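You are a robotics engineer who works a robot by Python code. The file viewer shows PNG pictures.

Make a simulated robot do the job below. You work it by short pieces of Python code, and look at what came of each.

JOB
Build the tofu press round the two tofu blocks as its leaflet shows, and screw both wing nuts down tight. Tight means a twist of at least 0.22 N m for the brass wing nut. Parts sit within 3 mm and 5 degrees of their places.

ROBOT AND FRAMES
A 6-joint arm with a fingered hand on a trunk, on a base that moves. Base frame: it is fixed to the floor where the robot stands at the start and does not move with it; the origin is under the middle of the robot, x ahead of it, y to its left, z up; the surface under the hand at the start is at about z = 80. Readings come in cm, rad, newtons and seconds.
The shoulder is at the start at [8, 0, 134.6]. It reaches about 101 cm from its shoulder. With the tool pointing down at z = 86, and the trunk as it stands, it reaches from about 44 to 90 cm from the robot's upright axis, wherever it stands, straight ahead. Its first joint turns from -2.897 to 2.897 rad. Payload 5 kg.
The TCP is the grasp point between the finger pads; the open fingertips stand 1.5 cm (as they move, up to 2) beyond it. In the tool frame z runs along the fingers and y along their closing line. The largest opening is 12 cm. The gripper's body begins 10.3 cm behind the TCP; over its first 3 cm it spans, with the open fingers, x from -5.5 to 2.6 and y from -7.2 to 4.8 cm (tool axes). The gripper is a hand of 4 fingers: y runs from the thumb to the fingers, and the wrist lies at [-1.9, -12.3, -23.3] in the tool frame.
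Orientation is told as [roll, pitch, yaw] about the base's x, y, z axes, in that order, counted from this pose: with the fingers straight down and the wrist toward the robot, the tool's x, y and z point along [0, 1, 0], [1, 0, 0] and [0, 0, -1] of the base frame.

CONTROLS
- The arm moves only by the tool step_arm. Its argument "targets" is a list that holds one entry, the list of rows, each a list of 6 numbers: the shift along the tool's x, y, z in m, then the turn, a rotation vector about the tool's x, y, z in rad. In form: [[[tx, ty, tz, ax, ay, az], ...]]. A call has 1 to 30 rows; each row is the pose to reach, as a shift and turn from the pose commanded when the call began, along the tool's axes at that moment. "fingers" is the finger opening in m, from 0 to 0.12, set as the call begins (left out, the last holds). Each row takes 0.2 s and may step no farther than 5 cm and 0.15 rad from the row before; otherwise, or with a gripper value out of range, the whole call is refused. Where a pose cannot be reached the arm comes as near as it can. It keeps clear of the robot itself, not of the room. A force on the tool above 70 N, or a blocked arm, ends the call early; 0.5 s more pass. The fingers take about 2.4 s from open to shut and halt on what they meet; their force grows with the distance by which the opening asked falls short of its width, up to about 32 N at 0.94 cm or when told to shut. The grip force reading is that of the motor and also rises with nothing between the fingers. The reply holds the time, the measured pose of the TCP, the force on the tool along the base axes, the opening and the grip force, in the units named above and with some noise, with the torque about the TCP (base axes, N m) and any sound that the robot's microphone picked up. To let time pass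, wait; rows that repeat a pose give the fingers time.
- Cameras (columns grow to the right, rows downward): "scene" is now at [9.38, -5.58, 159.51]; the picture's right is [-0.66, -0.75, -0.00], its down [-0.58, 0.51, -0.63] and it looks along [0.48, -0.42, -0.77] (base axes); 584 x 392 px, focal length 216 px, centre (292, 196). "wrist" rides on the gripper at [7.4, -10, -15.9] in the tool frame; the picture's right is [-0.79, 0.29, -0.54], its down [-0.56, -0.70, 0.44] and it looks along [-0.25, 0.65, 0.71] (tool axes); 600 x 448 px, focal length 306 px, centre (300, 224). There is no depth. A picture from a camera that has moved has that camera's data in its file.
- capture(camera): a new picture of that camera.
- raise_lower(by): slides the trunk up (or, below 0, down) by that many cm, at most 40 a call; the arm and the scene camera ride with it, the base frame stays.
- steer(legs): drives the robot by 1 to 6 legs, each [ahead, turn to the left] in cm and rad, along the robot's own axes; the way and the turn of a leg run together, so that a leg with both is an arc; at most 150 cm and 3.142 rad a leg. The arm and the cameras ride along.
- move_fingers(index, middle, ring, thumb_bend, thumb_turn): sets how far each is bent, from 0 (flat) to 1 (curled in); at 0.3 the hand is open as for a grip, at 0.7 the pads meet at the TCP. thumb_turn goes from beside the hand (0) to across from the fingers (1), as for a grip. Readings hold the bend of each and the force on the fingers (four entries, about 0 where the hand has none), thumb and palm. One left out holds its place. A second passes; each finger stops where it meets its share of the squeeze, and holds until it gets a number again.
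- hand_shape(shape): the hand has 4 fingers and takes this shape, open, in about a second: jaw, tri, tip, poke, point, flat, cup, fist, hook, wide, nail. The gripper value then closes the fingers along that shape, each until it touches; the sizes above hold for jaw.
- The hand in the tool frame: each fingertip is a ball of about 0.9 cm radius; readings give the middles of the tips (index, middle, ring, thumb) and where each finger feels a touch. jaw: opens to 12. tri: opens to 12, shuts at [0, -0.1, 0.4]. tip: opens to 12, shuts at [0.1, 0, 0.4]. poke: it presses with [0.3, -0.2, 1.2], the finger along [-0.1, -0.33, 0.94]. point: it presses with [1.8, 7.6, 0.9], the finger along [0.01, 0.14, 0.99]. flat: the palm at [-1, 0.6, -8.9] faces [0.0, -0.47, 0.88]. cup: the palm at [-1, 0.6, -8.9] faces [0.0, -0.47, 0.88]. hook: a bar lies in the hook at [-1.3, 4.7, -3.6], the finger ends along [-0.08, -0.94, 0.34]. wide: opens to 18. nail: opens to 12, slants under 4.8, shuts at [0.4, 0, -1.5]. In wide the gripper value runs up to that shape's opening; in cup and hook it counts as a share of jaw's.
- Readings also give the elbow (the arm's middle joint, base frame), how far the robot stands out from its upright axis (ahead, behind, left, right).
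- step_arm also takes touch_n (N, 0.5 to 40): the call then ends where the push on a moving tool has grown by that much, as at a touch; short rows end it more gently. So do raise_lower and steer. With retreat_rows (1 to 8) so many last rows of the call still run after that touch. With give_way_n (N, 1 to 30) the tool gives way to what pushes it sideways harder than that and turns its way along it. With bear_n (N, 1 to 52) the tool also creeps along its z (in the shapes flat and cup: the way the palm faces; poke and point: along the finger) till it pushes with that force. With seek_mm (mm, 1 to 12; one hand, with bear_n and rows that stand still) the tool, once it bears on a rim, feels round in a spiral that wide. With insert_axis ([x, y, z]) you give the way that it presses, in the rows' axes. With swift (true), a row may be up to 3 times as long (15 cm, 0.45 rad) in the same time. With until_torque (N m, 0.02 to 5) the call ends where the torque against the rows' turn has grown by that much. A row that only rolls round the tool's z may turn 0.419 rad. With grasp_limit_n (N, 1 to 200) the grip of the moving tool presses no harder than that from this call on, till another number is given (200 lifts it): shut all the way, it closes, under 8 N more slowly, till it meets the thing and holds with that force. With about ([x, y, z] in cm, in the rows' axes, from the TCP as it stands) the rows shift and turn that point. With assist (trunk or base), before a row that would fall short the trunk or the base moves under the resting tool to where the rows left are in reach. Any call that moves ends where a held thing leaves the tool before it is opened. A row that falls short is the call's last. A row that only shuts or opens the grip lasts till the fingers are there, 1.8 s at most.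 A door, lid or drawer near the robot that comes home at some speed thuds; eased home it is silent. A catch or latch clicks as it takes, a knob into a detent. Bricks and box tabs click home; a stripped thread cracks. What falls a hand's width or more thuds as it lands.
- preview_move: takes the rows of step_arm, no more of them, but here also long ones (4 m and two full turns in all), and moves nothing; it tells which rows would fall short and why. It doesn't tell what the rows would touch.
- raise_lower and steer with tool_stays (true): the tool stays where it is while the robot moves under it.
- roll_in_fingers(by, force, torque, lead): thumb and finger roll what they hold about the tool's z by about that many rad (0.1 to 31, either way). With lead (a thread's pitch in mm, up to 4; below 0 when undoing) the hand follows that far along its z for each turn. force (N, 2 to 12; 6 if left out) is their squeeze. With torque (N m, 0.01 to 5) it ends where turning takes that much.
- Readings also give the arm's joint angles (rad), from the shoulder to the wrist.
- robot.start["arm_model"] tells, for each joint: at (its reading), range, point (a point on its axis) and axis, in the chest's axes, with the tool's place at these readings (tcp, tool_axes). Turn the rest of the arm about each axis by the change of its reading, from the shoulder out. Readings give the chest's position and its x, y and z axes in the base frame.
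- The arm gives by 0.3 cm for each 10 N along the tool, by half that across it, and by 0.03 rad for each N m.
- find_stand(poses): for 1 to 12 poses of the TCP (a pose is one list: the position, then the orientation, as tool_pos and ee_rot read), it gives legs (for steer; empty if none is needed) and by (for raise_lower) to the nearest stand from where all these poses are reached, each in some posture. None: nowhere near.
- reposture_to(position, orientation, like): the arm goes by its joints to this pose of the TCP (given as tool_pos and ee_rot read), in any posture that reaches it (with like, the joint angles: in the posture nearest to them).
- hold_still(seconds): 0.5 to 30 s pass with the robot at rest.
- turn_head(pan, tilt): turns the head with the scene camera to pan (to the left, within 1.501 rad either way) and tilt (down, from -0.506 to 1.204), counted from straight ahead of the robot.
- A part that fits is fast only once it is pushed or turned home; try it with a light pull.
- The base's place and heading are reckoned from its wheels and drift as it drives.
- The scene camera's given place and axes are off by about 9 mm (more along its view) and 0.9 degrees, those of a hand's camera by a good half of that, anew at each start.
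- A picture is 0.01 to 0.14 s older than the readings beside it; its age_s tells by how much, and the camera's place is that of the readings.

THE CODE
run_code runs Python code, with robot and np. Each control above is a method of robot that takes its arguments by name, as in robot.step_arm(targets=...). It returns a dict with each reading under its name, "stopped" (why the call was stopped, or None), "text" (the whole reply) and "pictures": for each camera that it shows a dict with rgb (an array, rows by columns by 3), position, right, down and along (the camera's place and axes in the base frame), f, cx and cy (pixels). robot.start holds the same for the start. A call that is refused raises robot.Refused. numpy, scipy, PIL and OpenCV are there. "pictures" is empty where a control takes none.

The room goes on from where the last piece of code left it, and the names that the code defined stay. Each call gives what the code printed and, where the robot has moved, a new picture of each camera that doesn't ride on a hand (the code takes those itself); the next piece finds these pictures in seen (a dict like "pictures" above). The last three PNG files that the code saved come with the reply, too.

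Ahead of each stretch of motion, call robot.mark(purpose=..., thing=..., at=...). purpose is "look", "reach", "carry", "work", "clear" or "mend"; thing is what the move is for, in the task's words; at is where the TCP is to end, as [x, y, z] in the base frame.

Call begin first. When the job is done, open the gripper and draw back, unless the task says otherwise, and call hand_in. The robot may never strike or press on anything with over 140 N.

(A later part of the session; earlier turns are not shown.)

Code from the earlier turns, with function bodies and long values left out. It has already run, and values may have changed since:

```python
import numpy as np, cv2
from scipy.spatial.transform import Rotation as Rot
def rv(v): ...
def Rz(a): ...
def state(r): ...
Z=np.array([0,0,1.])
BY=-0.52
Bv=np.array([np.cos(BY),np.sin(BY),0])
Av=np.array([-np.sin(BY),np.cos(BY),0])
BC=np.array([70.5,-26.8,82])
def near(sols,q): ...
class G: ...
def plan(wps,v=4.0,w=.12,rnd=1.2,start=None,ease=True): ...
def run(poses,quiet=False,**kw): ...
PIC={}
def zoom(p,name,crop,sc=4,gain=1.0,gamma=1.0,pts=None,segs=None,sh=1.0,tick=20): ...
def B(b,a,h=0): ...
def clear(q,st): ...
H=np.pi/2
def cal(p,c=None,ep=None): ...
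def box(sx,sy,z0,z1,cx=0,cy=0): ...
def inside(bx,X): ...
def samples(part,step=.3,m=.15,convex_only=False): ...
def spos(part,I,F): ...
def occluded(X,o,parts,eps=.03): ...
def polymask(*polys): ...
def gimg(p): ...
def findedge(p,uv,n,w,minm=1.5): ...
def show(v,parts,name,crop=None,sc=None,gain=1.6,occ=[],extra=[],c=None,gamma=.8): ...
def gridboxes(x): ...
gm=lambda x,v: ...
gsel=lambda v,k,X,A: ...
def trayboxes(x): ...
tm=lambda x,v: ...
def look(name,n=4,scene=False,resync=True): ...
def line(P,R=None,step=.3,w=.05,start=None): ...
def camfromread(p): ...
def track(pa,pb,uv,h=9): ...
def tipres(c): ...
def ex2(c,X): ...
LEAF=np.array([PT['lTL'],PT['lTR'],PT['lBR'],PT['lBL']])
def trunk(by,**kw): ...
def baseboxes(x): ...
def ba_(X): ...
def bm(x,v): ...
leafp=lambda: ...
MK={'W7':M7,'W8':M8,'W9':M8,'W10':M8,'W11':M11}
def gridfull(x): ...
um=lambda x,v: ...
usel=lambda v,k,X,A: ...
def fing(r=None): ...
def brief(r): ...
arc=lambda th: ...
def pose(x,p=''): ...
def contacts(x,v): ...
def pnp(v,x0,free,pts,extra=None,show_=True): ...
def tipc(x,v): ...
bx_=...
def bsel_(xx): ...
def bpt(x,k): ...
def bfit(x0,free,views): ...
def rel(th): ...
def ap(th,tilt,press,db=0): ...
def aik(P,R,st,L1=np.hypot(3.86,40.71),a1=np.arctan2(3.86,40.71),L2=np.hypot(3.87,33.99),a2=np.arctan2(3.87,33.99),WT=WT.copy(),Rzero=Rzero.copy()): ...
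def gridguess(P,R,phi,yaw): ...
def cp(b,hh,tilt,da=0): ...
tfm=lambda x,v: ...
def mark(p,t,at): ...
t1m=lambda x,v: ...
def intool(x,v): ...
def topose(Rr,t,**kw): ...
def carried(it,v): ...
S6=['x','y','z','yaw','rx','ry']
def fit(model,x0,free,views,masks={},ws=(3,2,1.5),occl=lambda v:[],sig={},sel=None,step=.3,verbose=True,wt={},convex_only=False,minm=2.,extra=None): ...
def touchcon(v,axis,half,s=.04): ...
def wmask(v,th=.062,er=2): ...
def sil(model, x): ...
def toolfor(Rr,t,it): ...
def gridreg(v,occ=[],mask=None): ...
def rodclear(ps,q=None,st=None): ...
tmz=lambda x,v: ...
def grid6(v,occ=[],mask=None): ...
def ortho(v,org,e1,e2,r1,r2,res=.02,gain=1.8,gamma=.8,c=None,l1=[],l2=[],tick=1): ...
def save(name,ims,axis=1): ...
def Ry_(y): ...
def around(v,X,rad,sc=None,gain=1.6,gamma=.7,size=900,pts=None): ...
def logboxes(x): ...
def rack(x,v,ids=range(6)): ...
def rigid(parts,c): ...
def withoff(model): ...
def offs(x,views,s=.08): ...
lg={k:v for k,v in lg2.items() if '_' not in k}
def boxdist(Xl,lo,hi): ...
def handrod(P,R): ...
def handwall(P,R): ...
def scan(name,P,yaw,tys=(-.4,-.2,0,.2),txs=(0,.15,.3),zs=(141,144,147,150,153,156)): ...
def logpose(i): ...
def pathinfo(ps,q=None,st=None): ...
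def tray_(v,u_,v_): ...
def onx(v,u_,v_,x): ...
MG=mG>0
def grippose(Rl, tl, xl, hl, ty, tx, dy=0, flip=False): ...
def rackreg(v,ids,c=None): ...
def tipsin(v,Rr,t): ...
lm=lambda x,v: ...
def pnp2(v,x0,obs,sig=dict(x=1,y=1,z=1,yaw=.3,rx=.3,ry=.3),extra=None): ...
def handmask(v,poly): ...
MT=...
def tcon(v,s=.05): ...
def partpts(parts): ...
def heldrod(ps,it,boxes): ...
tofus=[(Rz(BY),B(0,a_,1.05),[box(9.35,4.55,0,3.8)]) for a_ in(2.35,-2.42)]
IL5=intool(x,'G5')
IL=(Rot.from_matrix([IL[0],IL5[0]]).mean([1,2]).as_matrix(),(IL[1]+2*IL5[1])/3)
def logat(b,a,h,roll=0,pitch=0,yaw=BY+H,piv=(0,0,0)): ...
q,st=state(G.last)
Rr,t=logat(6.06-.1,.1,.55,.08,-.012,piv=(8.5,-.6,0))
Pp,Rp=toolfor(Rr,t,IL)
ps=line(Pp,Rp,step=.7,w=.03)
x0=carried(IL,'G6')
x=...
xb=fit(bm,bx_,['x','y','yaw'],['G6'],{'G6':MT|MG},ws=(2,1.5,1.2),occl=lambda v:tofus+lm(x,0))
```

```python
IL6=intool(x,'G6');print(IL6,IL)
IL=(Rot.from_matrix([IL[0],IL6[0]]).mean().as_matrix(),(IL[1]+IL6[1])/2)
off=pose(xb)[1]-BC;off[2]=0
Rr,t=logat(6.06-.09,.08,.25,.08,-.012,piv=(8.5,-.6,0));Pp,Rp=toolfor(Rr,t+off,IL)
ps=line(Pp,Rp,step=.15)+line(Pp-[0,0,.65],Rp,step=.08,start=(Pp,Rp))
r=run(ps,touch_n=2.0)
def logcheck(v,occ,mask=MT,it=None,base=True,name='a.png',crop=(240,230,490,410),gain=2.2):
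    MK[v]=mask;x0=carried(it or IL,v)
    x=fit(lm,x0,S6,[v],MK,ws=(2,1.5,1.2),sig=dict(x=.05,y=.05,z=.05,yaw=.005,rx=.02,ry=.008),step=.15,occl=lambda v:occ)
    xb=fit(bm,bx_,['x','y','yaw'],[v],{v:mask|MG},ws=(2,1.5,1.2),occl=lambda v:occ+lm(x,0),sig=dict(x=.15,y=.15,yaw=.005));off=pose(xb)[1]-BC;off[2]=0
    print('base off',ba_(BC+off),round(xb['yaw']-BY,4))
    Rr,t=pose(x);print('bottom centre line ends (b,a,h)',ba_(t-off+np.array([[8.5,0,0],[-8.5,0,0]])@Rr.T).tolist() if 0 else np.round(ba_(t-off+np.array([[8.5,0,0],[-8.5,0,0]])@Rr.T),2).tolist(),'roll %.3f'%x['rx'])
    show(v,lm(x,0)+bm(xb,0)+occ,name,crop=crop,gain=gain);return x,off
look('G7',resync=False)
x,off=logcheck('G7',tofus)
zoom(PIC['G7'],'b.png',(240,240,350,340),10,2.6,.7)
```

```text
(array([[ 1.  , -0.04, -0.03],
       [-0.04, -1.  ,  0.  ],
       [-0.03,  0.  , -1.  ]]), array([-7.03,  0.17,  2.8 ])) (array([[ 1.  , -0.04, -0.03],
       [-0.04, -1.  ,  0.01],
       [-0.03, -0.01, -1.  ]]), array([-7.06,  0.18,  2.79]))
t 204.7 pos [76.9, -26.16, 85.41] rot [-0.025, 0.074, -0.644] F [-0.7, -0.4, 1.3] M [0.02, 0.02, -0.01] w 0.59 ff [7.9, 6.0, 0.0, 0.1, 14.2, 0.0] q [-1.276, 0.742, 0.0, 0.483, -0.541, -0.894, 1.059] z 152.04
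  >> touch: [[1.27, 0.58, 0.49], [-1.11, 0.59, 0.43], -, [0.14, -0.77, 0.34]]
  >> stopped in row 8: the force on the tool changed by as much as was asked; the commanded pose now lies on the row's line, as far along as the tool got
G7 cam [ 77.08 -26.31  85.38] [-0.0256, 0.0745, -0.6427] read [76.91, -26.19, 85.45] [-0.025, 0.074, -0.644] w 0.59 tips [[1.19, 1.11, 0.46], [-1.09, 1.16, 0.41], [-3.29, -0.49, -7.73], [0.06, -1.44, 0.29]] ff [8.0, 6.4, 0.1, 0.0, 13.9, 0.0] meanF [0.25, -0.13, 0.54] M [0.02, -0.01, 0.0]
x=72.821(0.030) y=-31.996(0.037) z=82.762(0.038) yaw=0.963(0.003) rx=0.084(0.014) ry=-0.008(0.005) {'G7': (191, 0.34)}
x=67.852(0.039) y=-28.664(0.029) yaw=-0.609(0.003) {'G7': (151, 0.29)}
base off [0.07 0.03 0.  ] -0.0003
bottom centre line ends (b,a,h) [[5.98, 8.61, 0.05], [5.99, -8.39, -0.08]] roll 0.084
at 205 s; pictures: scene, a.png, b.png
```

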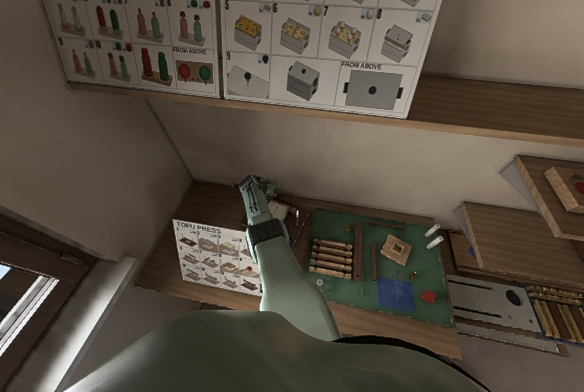

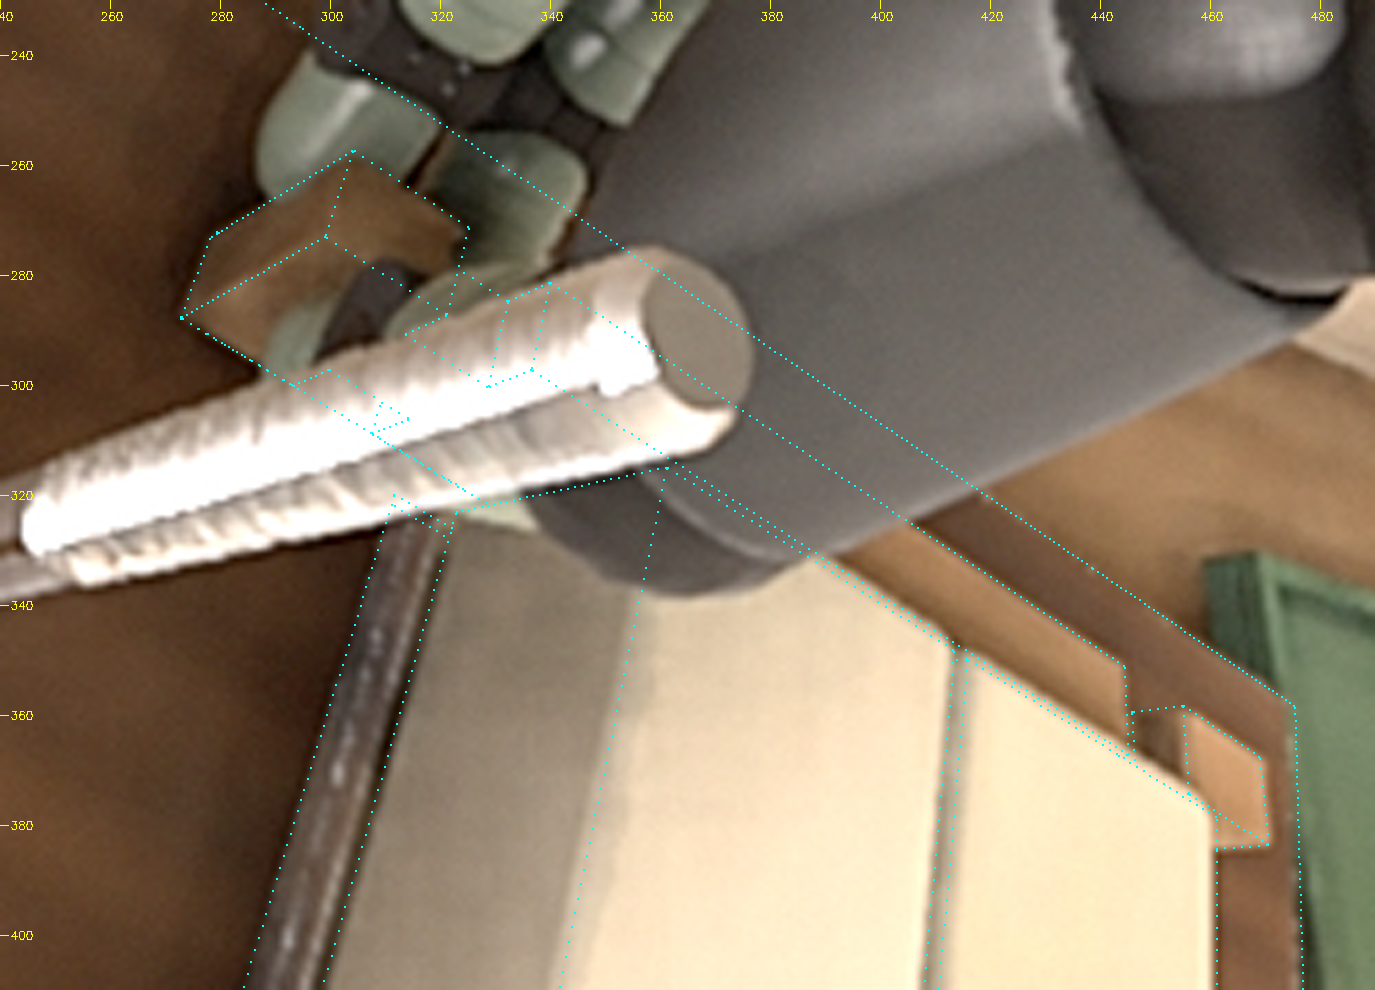

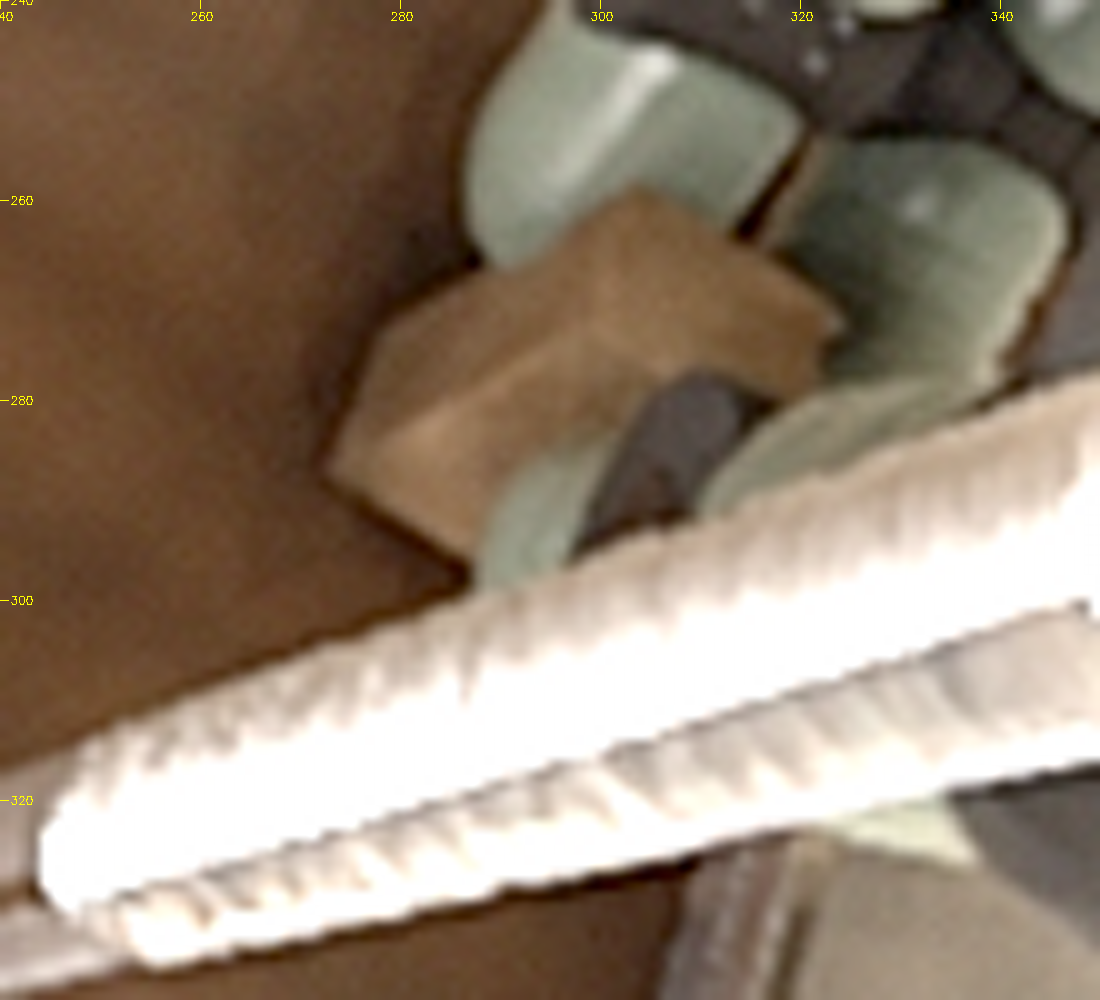

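```python
mark('work','first notched log',G.P-[0,0,.4])
P1=G.P+.13*Bv-.15*Av
ps=line(P1,step=.04)+[(P1,G.R)]*5
r=run(ps,bear_n=2.0)
look('G8',resync=False)
x,off=logcheck('G8',tofus)
zoom(PIC['G8'],'b.png',(240,240,350,340),10,2.6,.7)
```

```text
t 207.4 pos [76.88, -26.4, 85.21] rot [-0.026, 0.074, -0.644] F [1.2, -1.7, -0.3] M [0.01, -0.01, 0.04] w 0.52 ff [7.3, 7.0, 0.0, 0.1, 13.9, 0.0] q [-1.272, 0.745, 0.0, 0.475, -0.543, -0.887, 1.059] z 152.04
  >> mean force: [0.06, -0.02, 0.35]
  >> touch: [[1.3, 0.66, 0.49], [-1.18, 0.62, 0.46], -, [0.04, -0.55, 0.39]]
G8 cam [ 76.86 -26.58  85.27] [-0.0262, 0.0758, -0.6441] read [76.85, -26.37, 85.23] [-0.027, 0.073, -0.644] w 0.52 tips [[1.29, 1.2, 0.46], [-1.13, 1.19, 0.46], [-3.29, -0.49, -7.73], [0.09, -1.27, 0.41]] ff [7.8, 7.3, 0.0, 0.0, 13.8, 0.1] meanF [1.05, -0.24, 0.37] M [-0.02, 0.0, 0.02]
x=72.597(0.034) y=-32.265(0.040) z=82.664(0.043) yaw=0.962(0.004) rx=0.083(0.013) ry=-0.008(0.006) {'G8': (170, 0.51)}
x=67.694(0.045) y=-28.683(0.042) yaw=-0.611(0.003) {'G8': (126, 0.4)}
base off [-0.05 -0.08  0.  ] -0.0018
bottom centre line ends (b,a,h) [[6.07, 8.37, -0.05], [6.07, -8.63, -0.18]] roll 0.083
at 208 s; pictures: scene, a.png, b.png
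```

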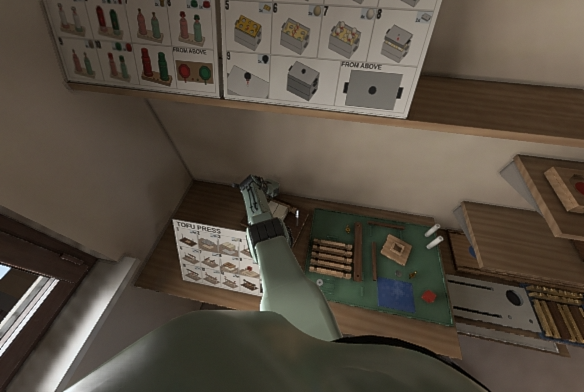

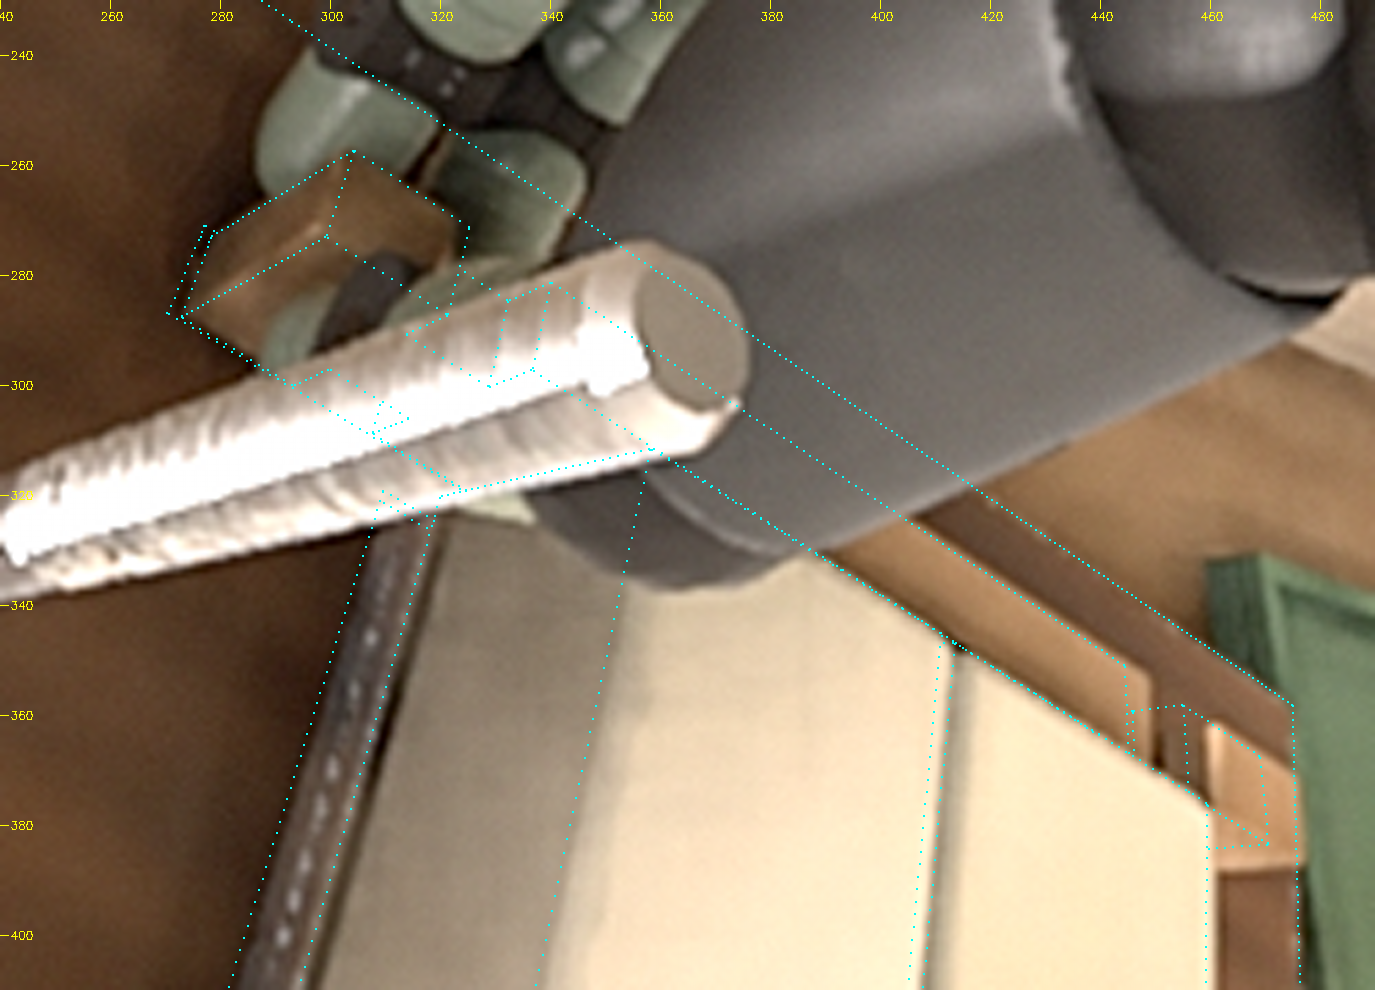

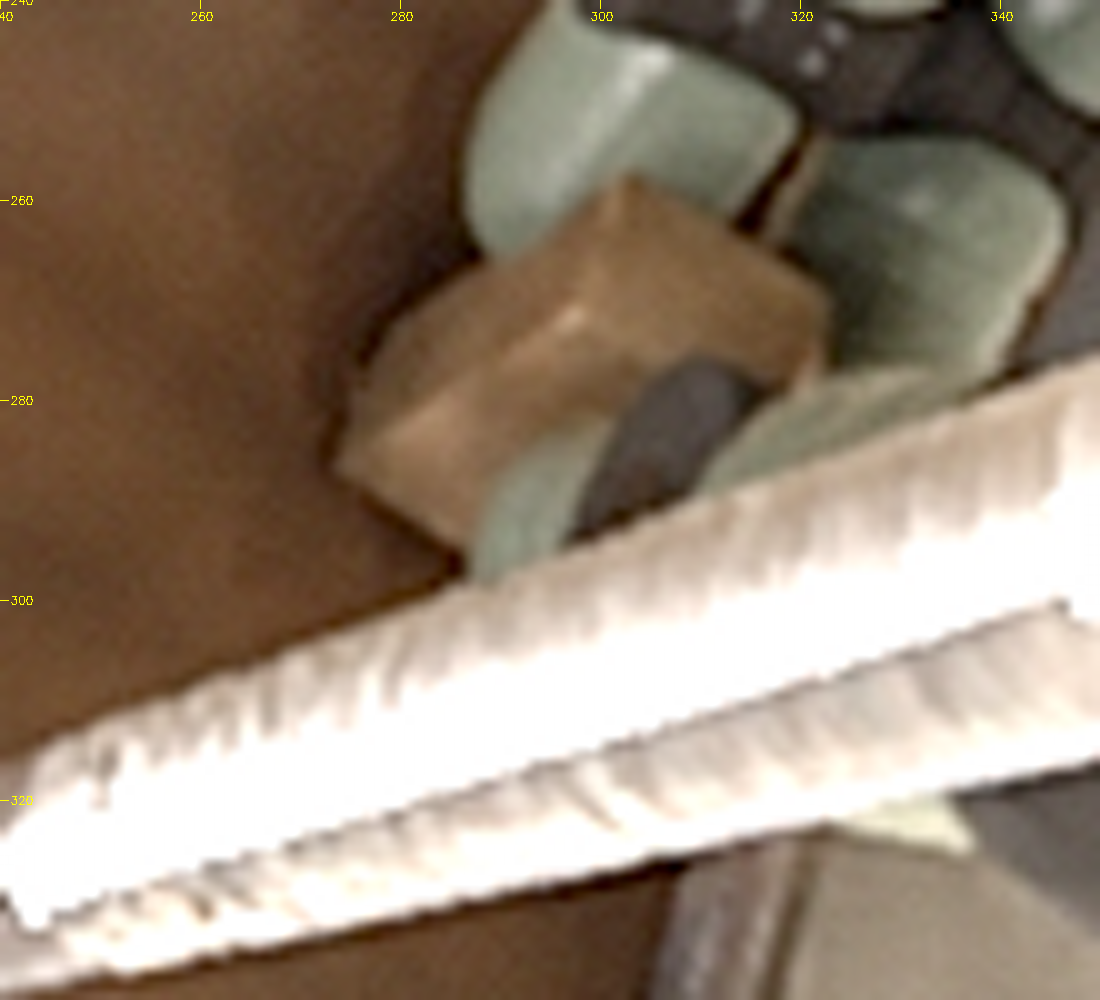

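```python
RODM=handmask(0,[(170,345),(238,312),(345,270),(365,270),(380,290),(376,312),(250,342),(180,365)])
MK['G8']=MT|RODM
x0=carried(IL,'G8');Rr,t=pose(x0);piv=np.array([7.3,0,2.3]);R2_=Rr@rv([0,.03,-.01]);x0=topose(R2_,t+Rr@piv-R2_@piv)
x=fit(lm,x0,S6,['G8'],MK,ws=(3,2,1.5,1.2),sig=dict(x=.2,y=.2,z=.2,yaw=.03,rx=.05,ry=.03),step=.12,occl=lambda v:tofus,extra=tcon('G8'))
Rr,t=pose(x);print(np.round(ba_(t-off+np.array([[8.5,0,0],[-8.5,0,0]])@Rr.T),2),intool(x,'G8'))
show('G8',lm(x,0)+tofus,'a.png',crop=(240,230,490,410),gain=2.2)
save('b.png',[zoom(PIC[v],None,(380,310,490,410),6,1.8,.8) for v in('G7','G8')])
```

```text
x=72.527(0.041) y=-32.257(0.059) z=82.887(0.052) yaw=0.936(0.004) rx=0.063(0.018) ry=0.036(0.006) {'G8': (255, 0.23)}
[[ 6.21  8.33 -0.2 ]
 [ 5.81 -8.66  0.41]] (array([[ 1.  , -0.01,  0.01],
       [-0.01, -1.  , -0.01],
       [ 0.01,  0.01, -1.  ]]), array([-7.08,  0.12,  2.57]))
at 208 s; pictures: a.png, b.png
```

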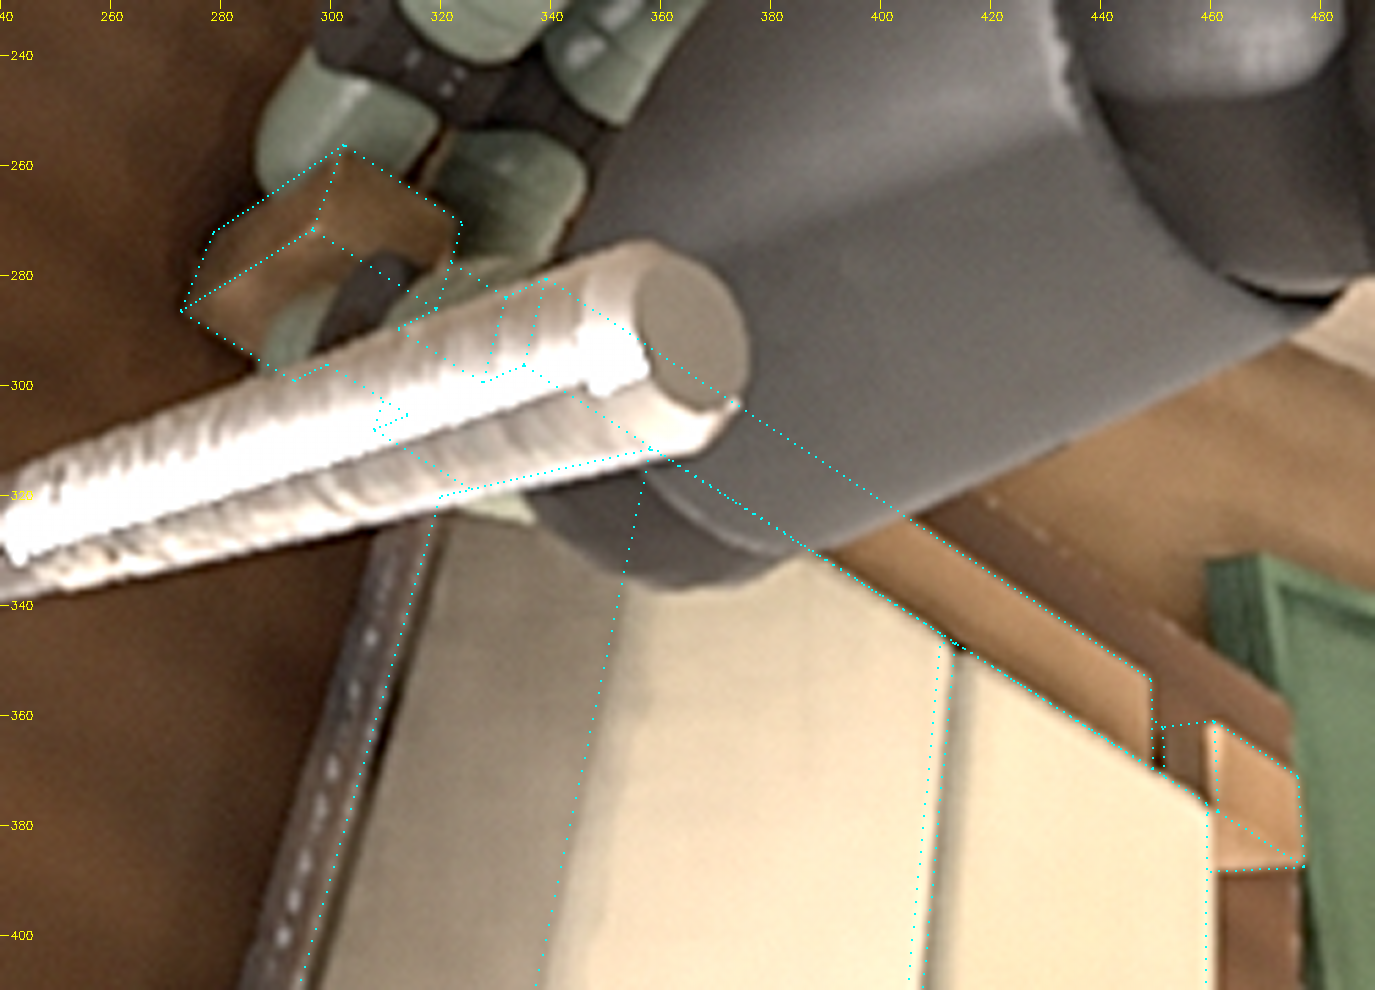

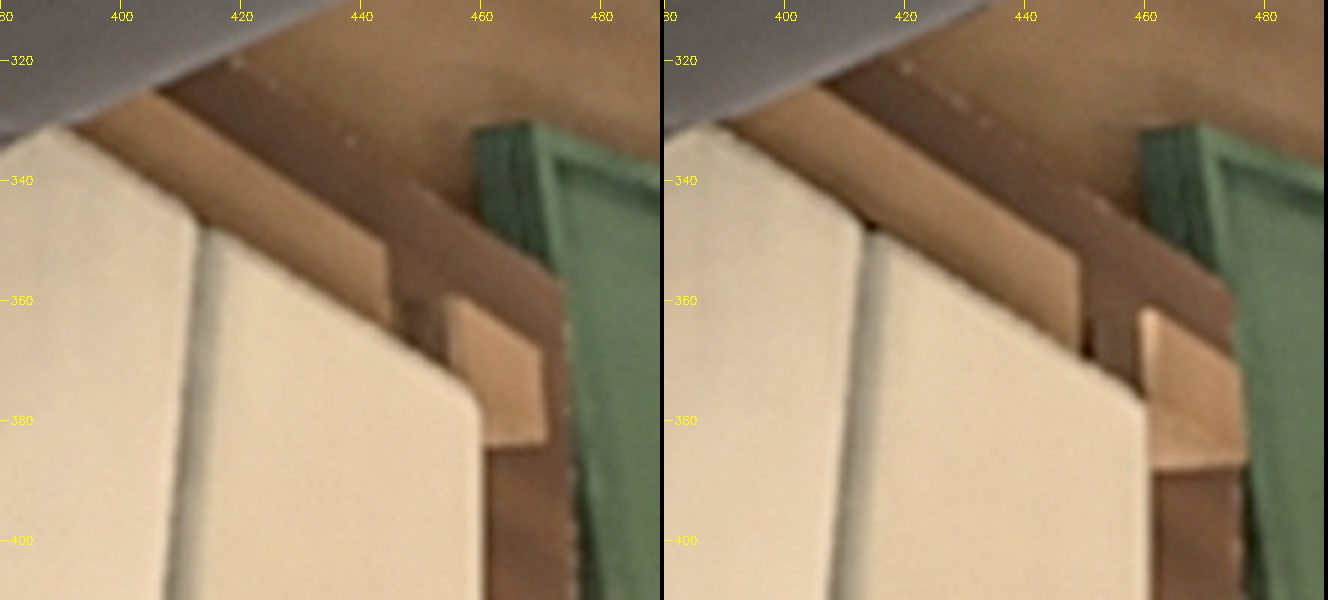

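```python
def about(c,w,d=(0,0,0),start=None):
    P,R=start or (G.P,G.R);Q=rv(w);return c+Q@(P-c)+np.array(d),Q@R
c=t+Rr@[8.,0,0]
# lowering the -a end: rotation about +b axis lifts +a end
P1,R1=about(c,.024*Z+.04*Bv,.09*Av-.04*Bv)
print(ba_(P1)-ba_(G.P), ba_(c+rv(.024*Z+.04*Bv)@(t+Rr@[-8.5,0,0]-c)-off))
ps=line(P1,R1,step=.1,w=.01);pathinfo(ps)
r=run(ps,touch_n=3)
look('G9',resync=False)
IL8=intool(x,'G8')
def logfit(v,it,occ,mask,name='a.png',crop=(240,230,490,410),gain=2.2,ws=(4,3,2,1.5,1.2),s=.08,piv=None):
    MK[v]=mask;x0=carried(it,v)
    x=fit(lm,x0,S6,[v],MK,ws=ws,sig=dict(x=.3,y=.3,z=.3,yaw=.03,rx=.04,ry=.03),step=.12,occl=lambda v:occ,extra=lambda y:(pose(y)[1]+pose(y)[0]@GP-pose(x0)[1]-pose(x0)[0]@GP)/s)
    xb=fit(bm,bx_,['x','y','yaw'],[v],{v:mask|MG},ws=(2,1.5,1.2),occl=lambda v:occ+lm(x,0),sig=dict(x=.15,y=.15,yaw=.005));off=pose(xb)[1]-BC;off[2]=0
    print('base off',ba_(BC+off),round(xb['yaw']-BY,4))
    Rr,t=pose(x);print('ends (b,a,h)',np.round(ba_(t-off+np.array([[8.5,0,0],[-8.5,0,0]])@Rr.T),2).tolist(),'roll %.3f'%x['rx'])
    show(v,lm(x,0)+bm(xb,0)+occ,name,crop=crop,gain=gain);return x,off
GP=np.array([7.3,0,2.3])
x,off=logfit('G9',(IL8[0],IL8[1]+(IL[1]+IL[0]@GP-IL8[1]-IL8[0]@GP)*.6),tofus,MT|RODM)
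zoom(PIC['G9'],'b.png',(240,240,350,340),10,2.6,.7)
```

```text
[-0.02 -0.01 -0.03] [ 6.2  -8.67 -0.25]
rows 5 max dq 0.03 clear leaflet/wall [3.  1.3] min q4 0.52 |q6| 0.89-0.90 qend [-1.26  0.68  0.    0.59 -0.48 -0.89  0.99]
  hand-rod 1.2 hand-wall 1.2 tips-rod 4.0
t 209.4 pos [76.85, -26.41, 85.16] rot [0.018, 0.074, -0.622] F [0.9, 0.0, -0.4] M [-0.01, -0.02, 0.03] w 0.51 ff [7.2, 7.2, 0.0, 0.1, 13.9, 0.1] q [-1.257, 0.688, 0.0, 0.581, -0.485, -0.881, 0.998] z 152.04
  >> touch: [[1.23, 0.7, 0.53], [-1.11, 0.57, 0.42], -, [0.17, -0.6, 0.4]]
G9 cam [ 76.89 -26.51  85.13] [0.0171, 0.0772, -0.6204] read [76.93, -26.34, 85.19] [0.018, 0.074, -0.622] w 0.51 tips [[1.29, 1.2, 0.46], [-1.13, 1.19, 0.46], [-3.29, -0.49, -7.73], [0.09, -1.27, 0.41]] ff [7.2, 7.3, 0.0, 0.1, 13.8, 0.1] meanF [0.13, -0.47, -0.23] M [-0.04, -0.01, -0.01]
x=72.719(0.055) y=-32.163(0.062) z=82.435(0.046) yaw=0.963(0.004) rx=0.071(0.026) ry=-0.014(0.005) {'G9': (181, 0.21)}
x=67.721(0.044) y=-28.548(0.036) yaw=-0.609(0.003) {'G9': (151, 0.3)}
base off [-0.11  0.05  0.  ] -0.0002
ends (b,a,h) [[6.16, 8.39, -0.22], [6.17, -8.61, -0.47]] roll 0.071
at 210 s; pictures: scene, a.png, b.png
```

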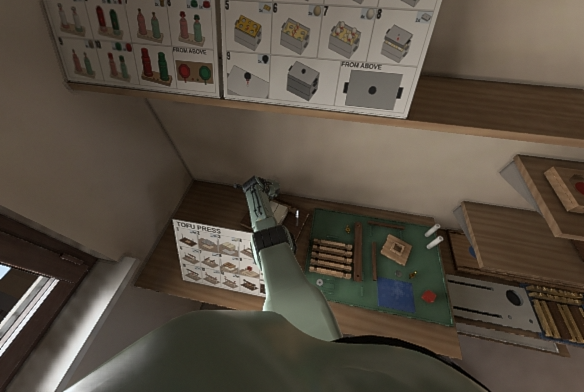

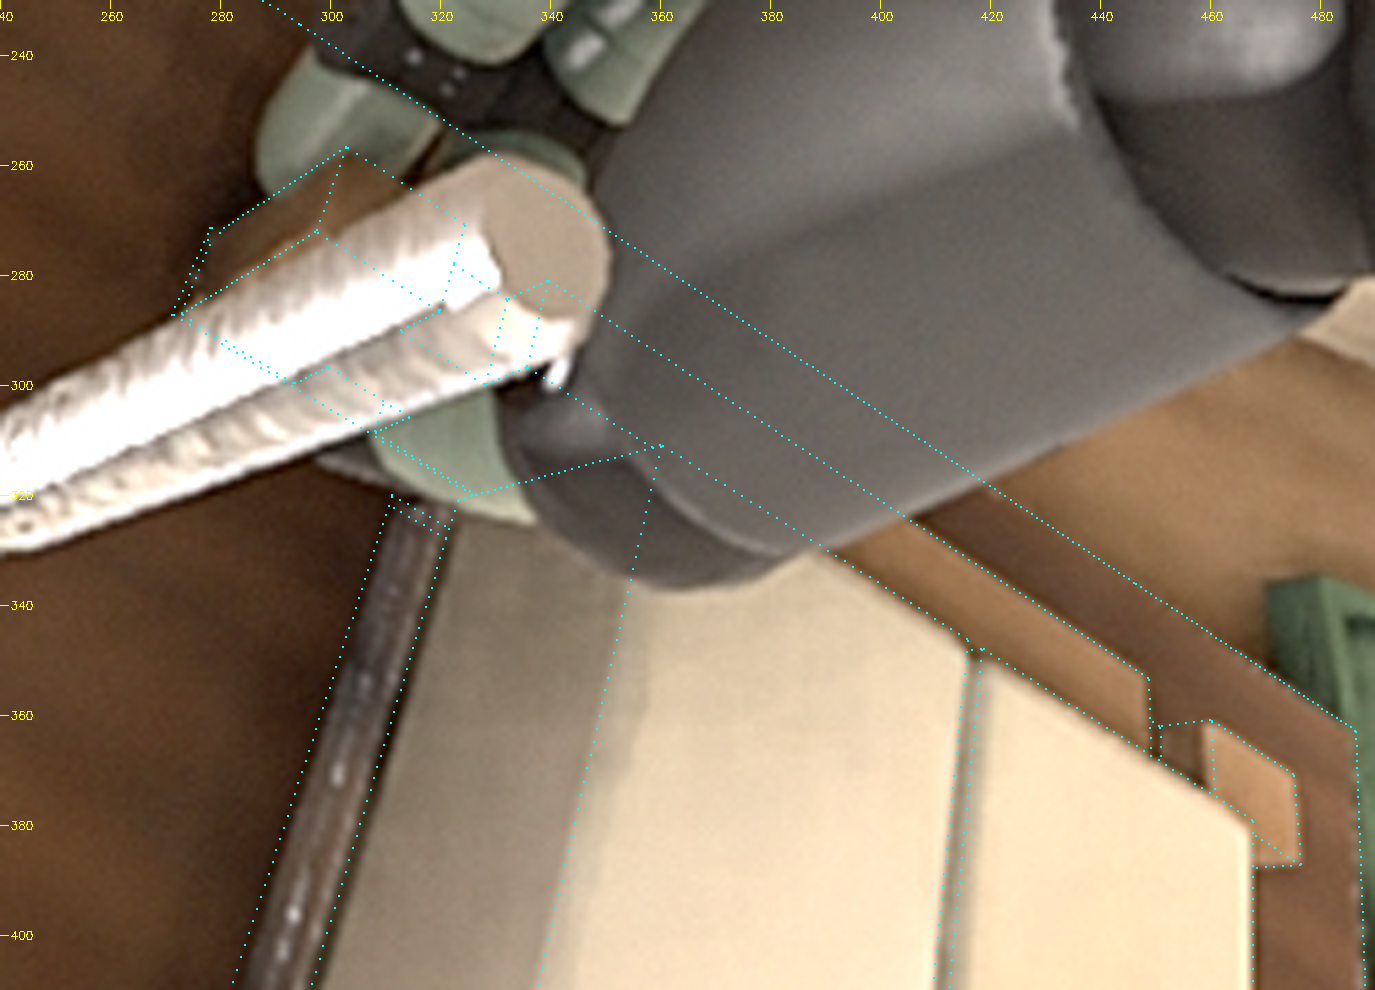

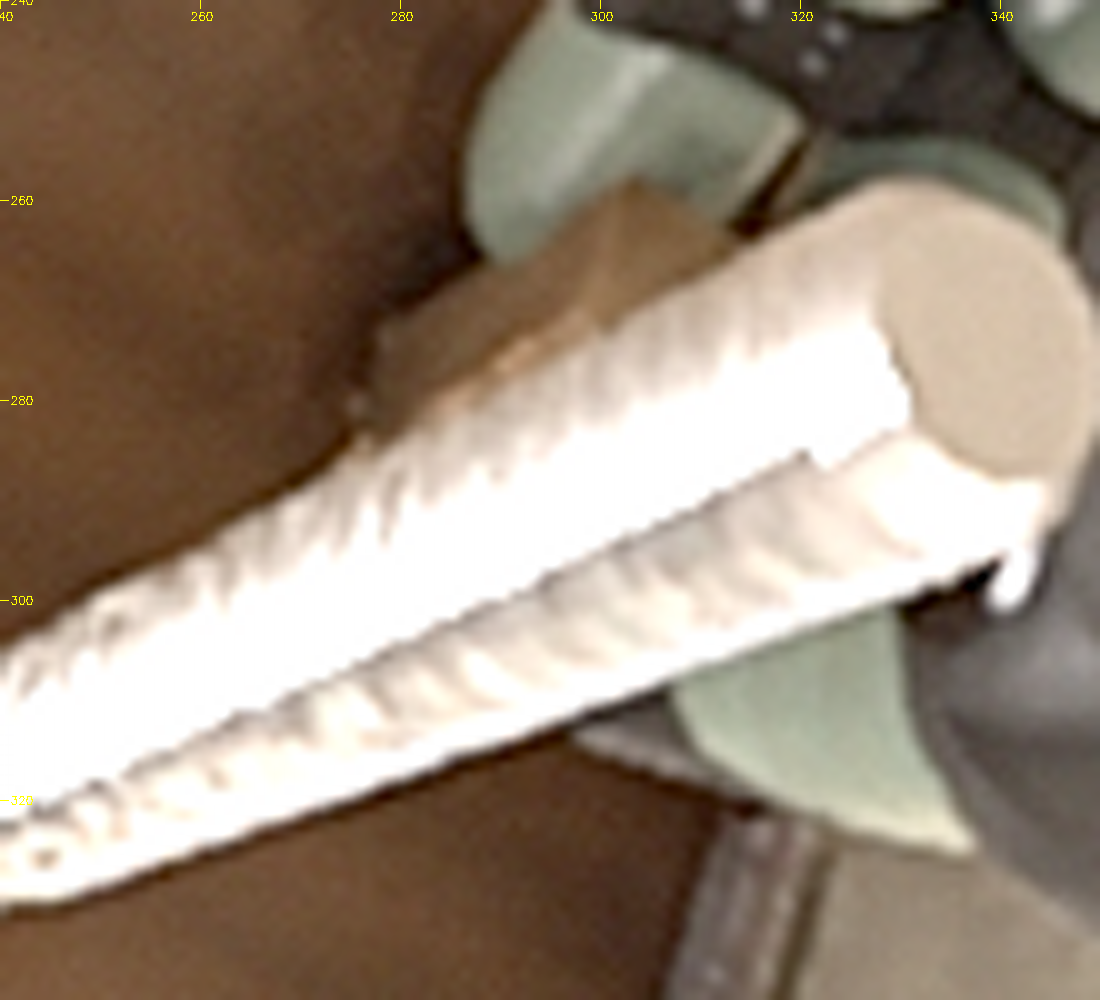

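```python
Rr,t=pose(x);IL9=intool(x,'G9')
c=t+Rr@[-8.,0,0]
P1,R1=about(c,-.012*Bv-.07*Av)
print(ba_(P1)-ba_(G.P), topose(rv(-.012*Bv-.07*Av)@Rr,t))
ps=line(P1,R1,step=.06,w=.015)+line(P1-[0,0,.25],R1,step=.06,start=(P1,R1));pathinfo(ps)
r=run(ps,touch_n=2.5)
look('G10',resync=False)
zoom(PIC['G10'],'b.png',(240,240,350,340),10,2.6,.7)
x,off=logfit('G10',IL9,tofus,MT)
```

```text
[-0.19  0.03 -0.18] {'yaw': np.float64(0.9630005196100129), 'rx': np.float64(0.0010786410359309162), 'ry': np.float64(-0.002235874628586376), 'x': np.float64(72.71922487505582), 'y': np.float64(-32.16279786132255), 'z': np.float64(82.43459173192132)}
rows 10 max dq 0.02 clear leaflet/wall [1.5 1.4] min q4 0.61 |q6| 0.87-0.89 qend [-1.28  0.65  0.    0.62 -0.58 -0.87  1.07]
  hand-rod 1.5 hand-wall 1.6 tips-rod 3.9
t 212.4 pos [76.79, -26.19, 84.96] rot [0.001, 0.009, -0.622] F [3.0, -1.4, 0.9] M [-0.03, -0.02, -0.02] w 0.51 ff [8.1, 7.8, 0.0, 0.0, 13.1, 0.0] q [-1.283, 0.653, 0.0, 0.618, -0.576, -0.871, 1.068] z 152.04
  >> touch: [[1.14, 0.6, 0.52], [-1.1, 0.53, 0.45], -, [0.06, -0.58, 0.3]]
  >> stopped in row 10: the force on the tool changed by as much as was asked; the commanded pose now lies on the row's line, as far along as the tool got
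G10 cam [ 76.86 -26.35  84.91] [0.0033, 0.0128, -0.6198] read [76.8, -26.19, 84.96] [0.001, 0.009, -0.622] w 0.51 tips [[1.29, 1.2, 0.46], [-1.08, 1.35, 0.52], [-3.29, -0.49, -7.73], [0.09, -1.27, 0.41]] ff [8.2, 7.9, 0.1, 0.0, 13.1, 0.1] meanF [2.23, -1.42, 0.5] M [-0.06, -0.02, 0.01]
x=72.745(0.056) y=-32.195(0.065) z=82.291(0.046) yaw=0.969(0.004) rx=0.013(0.027) ry=-0.004(0.005) {'G10': (156, 0.2)}
x=67.715(0.046) y=-28.705(0.034) yaw=-0.609(0.003) {'G10': (144, 0.24)}
base off [-0.02 -0.08  0.  ] -0.0004
ends (b,a,h) [[6.06, 8.51, -0.46], [6.18, -8.49, -0.52]] roll 0.013
at 213 s; pictures: scene, b.png, a.png
```

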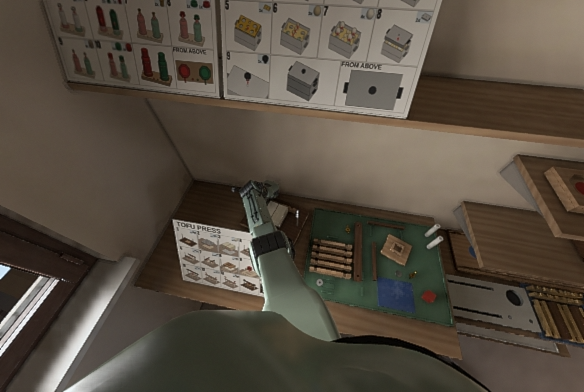

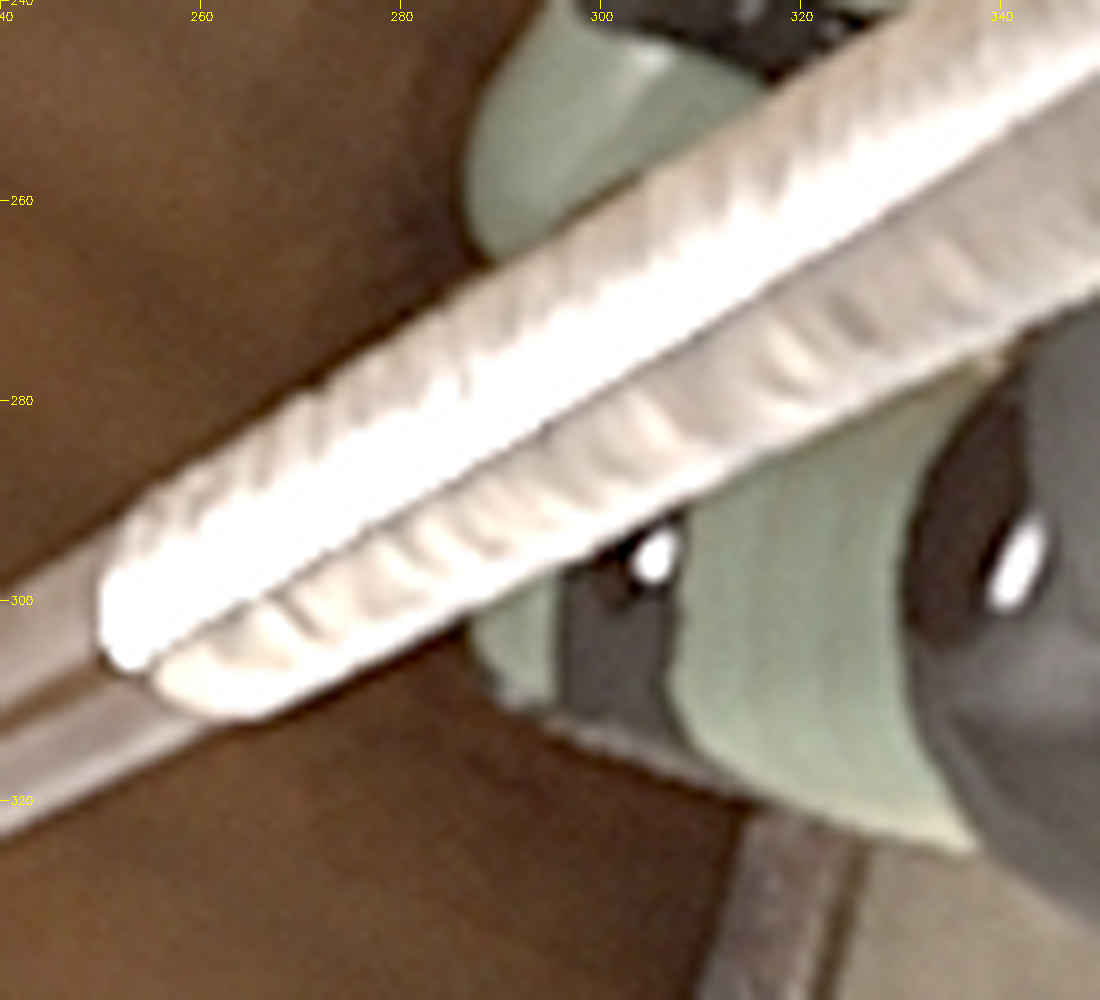

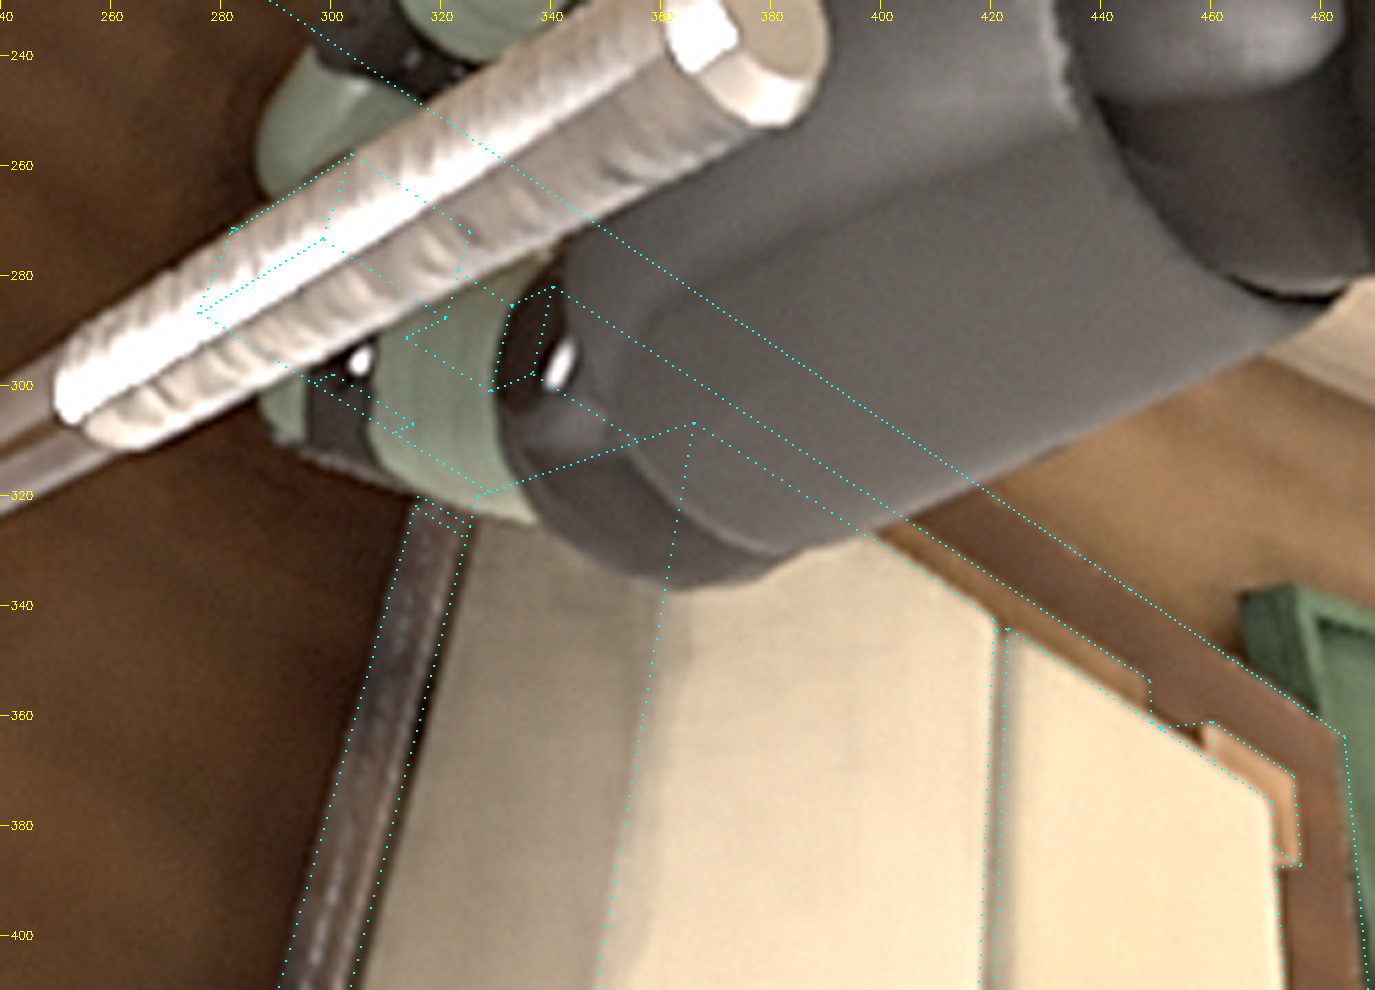

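```python
mark('clear','first notched log',G.P+[0,0,9])
G.P=G.P+.05*Bv
r=run([(G.P,G.R)]*2,fingers=.02)
ps=plan([(G.P+[0,0,9]-.3*Av,G.R)],3.5,.1,.9);assert pathinfo(ps)
run(ps,quiet=True)
look('G11')
def placed(b,a,h,yaw): return (Rz(yaw),B(b,a,h),logboxes(lg))
built=tofus+[placed(6.06,0,-.4,BY+H)]
show('G11',built+bm(bx_,0),'a.png',crop=(120,200,480,448),gain=2.2)
```

```text
t 214.4 pos [76.79, -26.19, 84.87] rot [0.001, 0.01, -0.622] F [1.0, -0.1, -0.4] M [0.0, 0.02, -0.04] w 2.06 ff [0.0, 0.1, 0.0, 0.1, 0.0, 0.0] q [-1.283, 0.653, 0.0, 0.618, -0.574, -0.873, 1.068] z 152.04
  >> mean force: [0.92, -0.37, 0.41]
rows 5 max dq 0.14 clear leaflet/wall [1.9 1.7] min q4 0.67 |q6| 0.91-1.18 qend [-1.28  0.56  0.    1.06 -0.47 -1.18  0.86]
  hand-rod 1.4 hand-wall 2.4 tips-rod 3.9
G11 cam [ 76.45 -26.58  93.87] [0.0044, 0.0099, -0.6208] read [76.41, -26.59, 93.79] [0.003, 0.007, -0.622] w 2.02 tips [[1.06, 1.87, 0.44], [-1.07, 1.85, 0.49], [-3.28, -0.81, -6.64], [-0.02, -2.07, 0.42]] ff [0.0, 0.0, 0.1, 0.0, 0.1, 0.0] meanF [0.09, 0.14, -0.35] M [0.0, 0.01, -0.02]
at 216 s; pictures: scene, a.png
```

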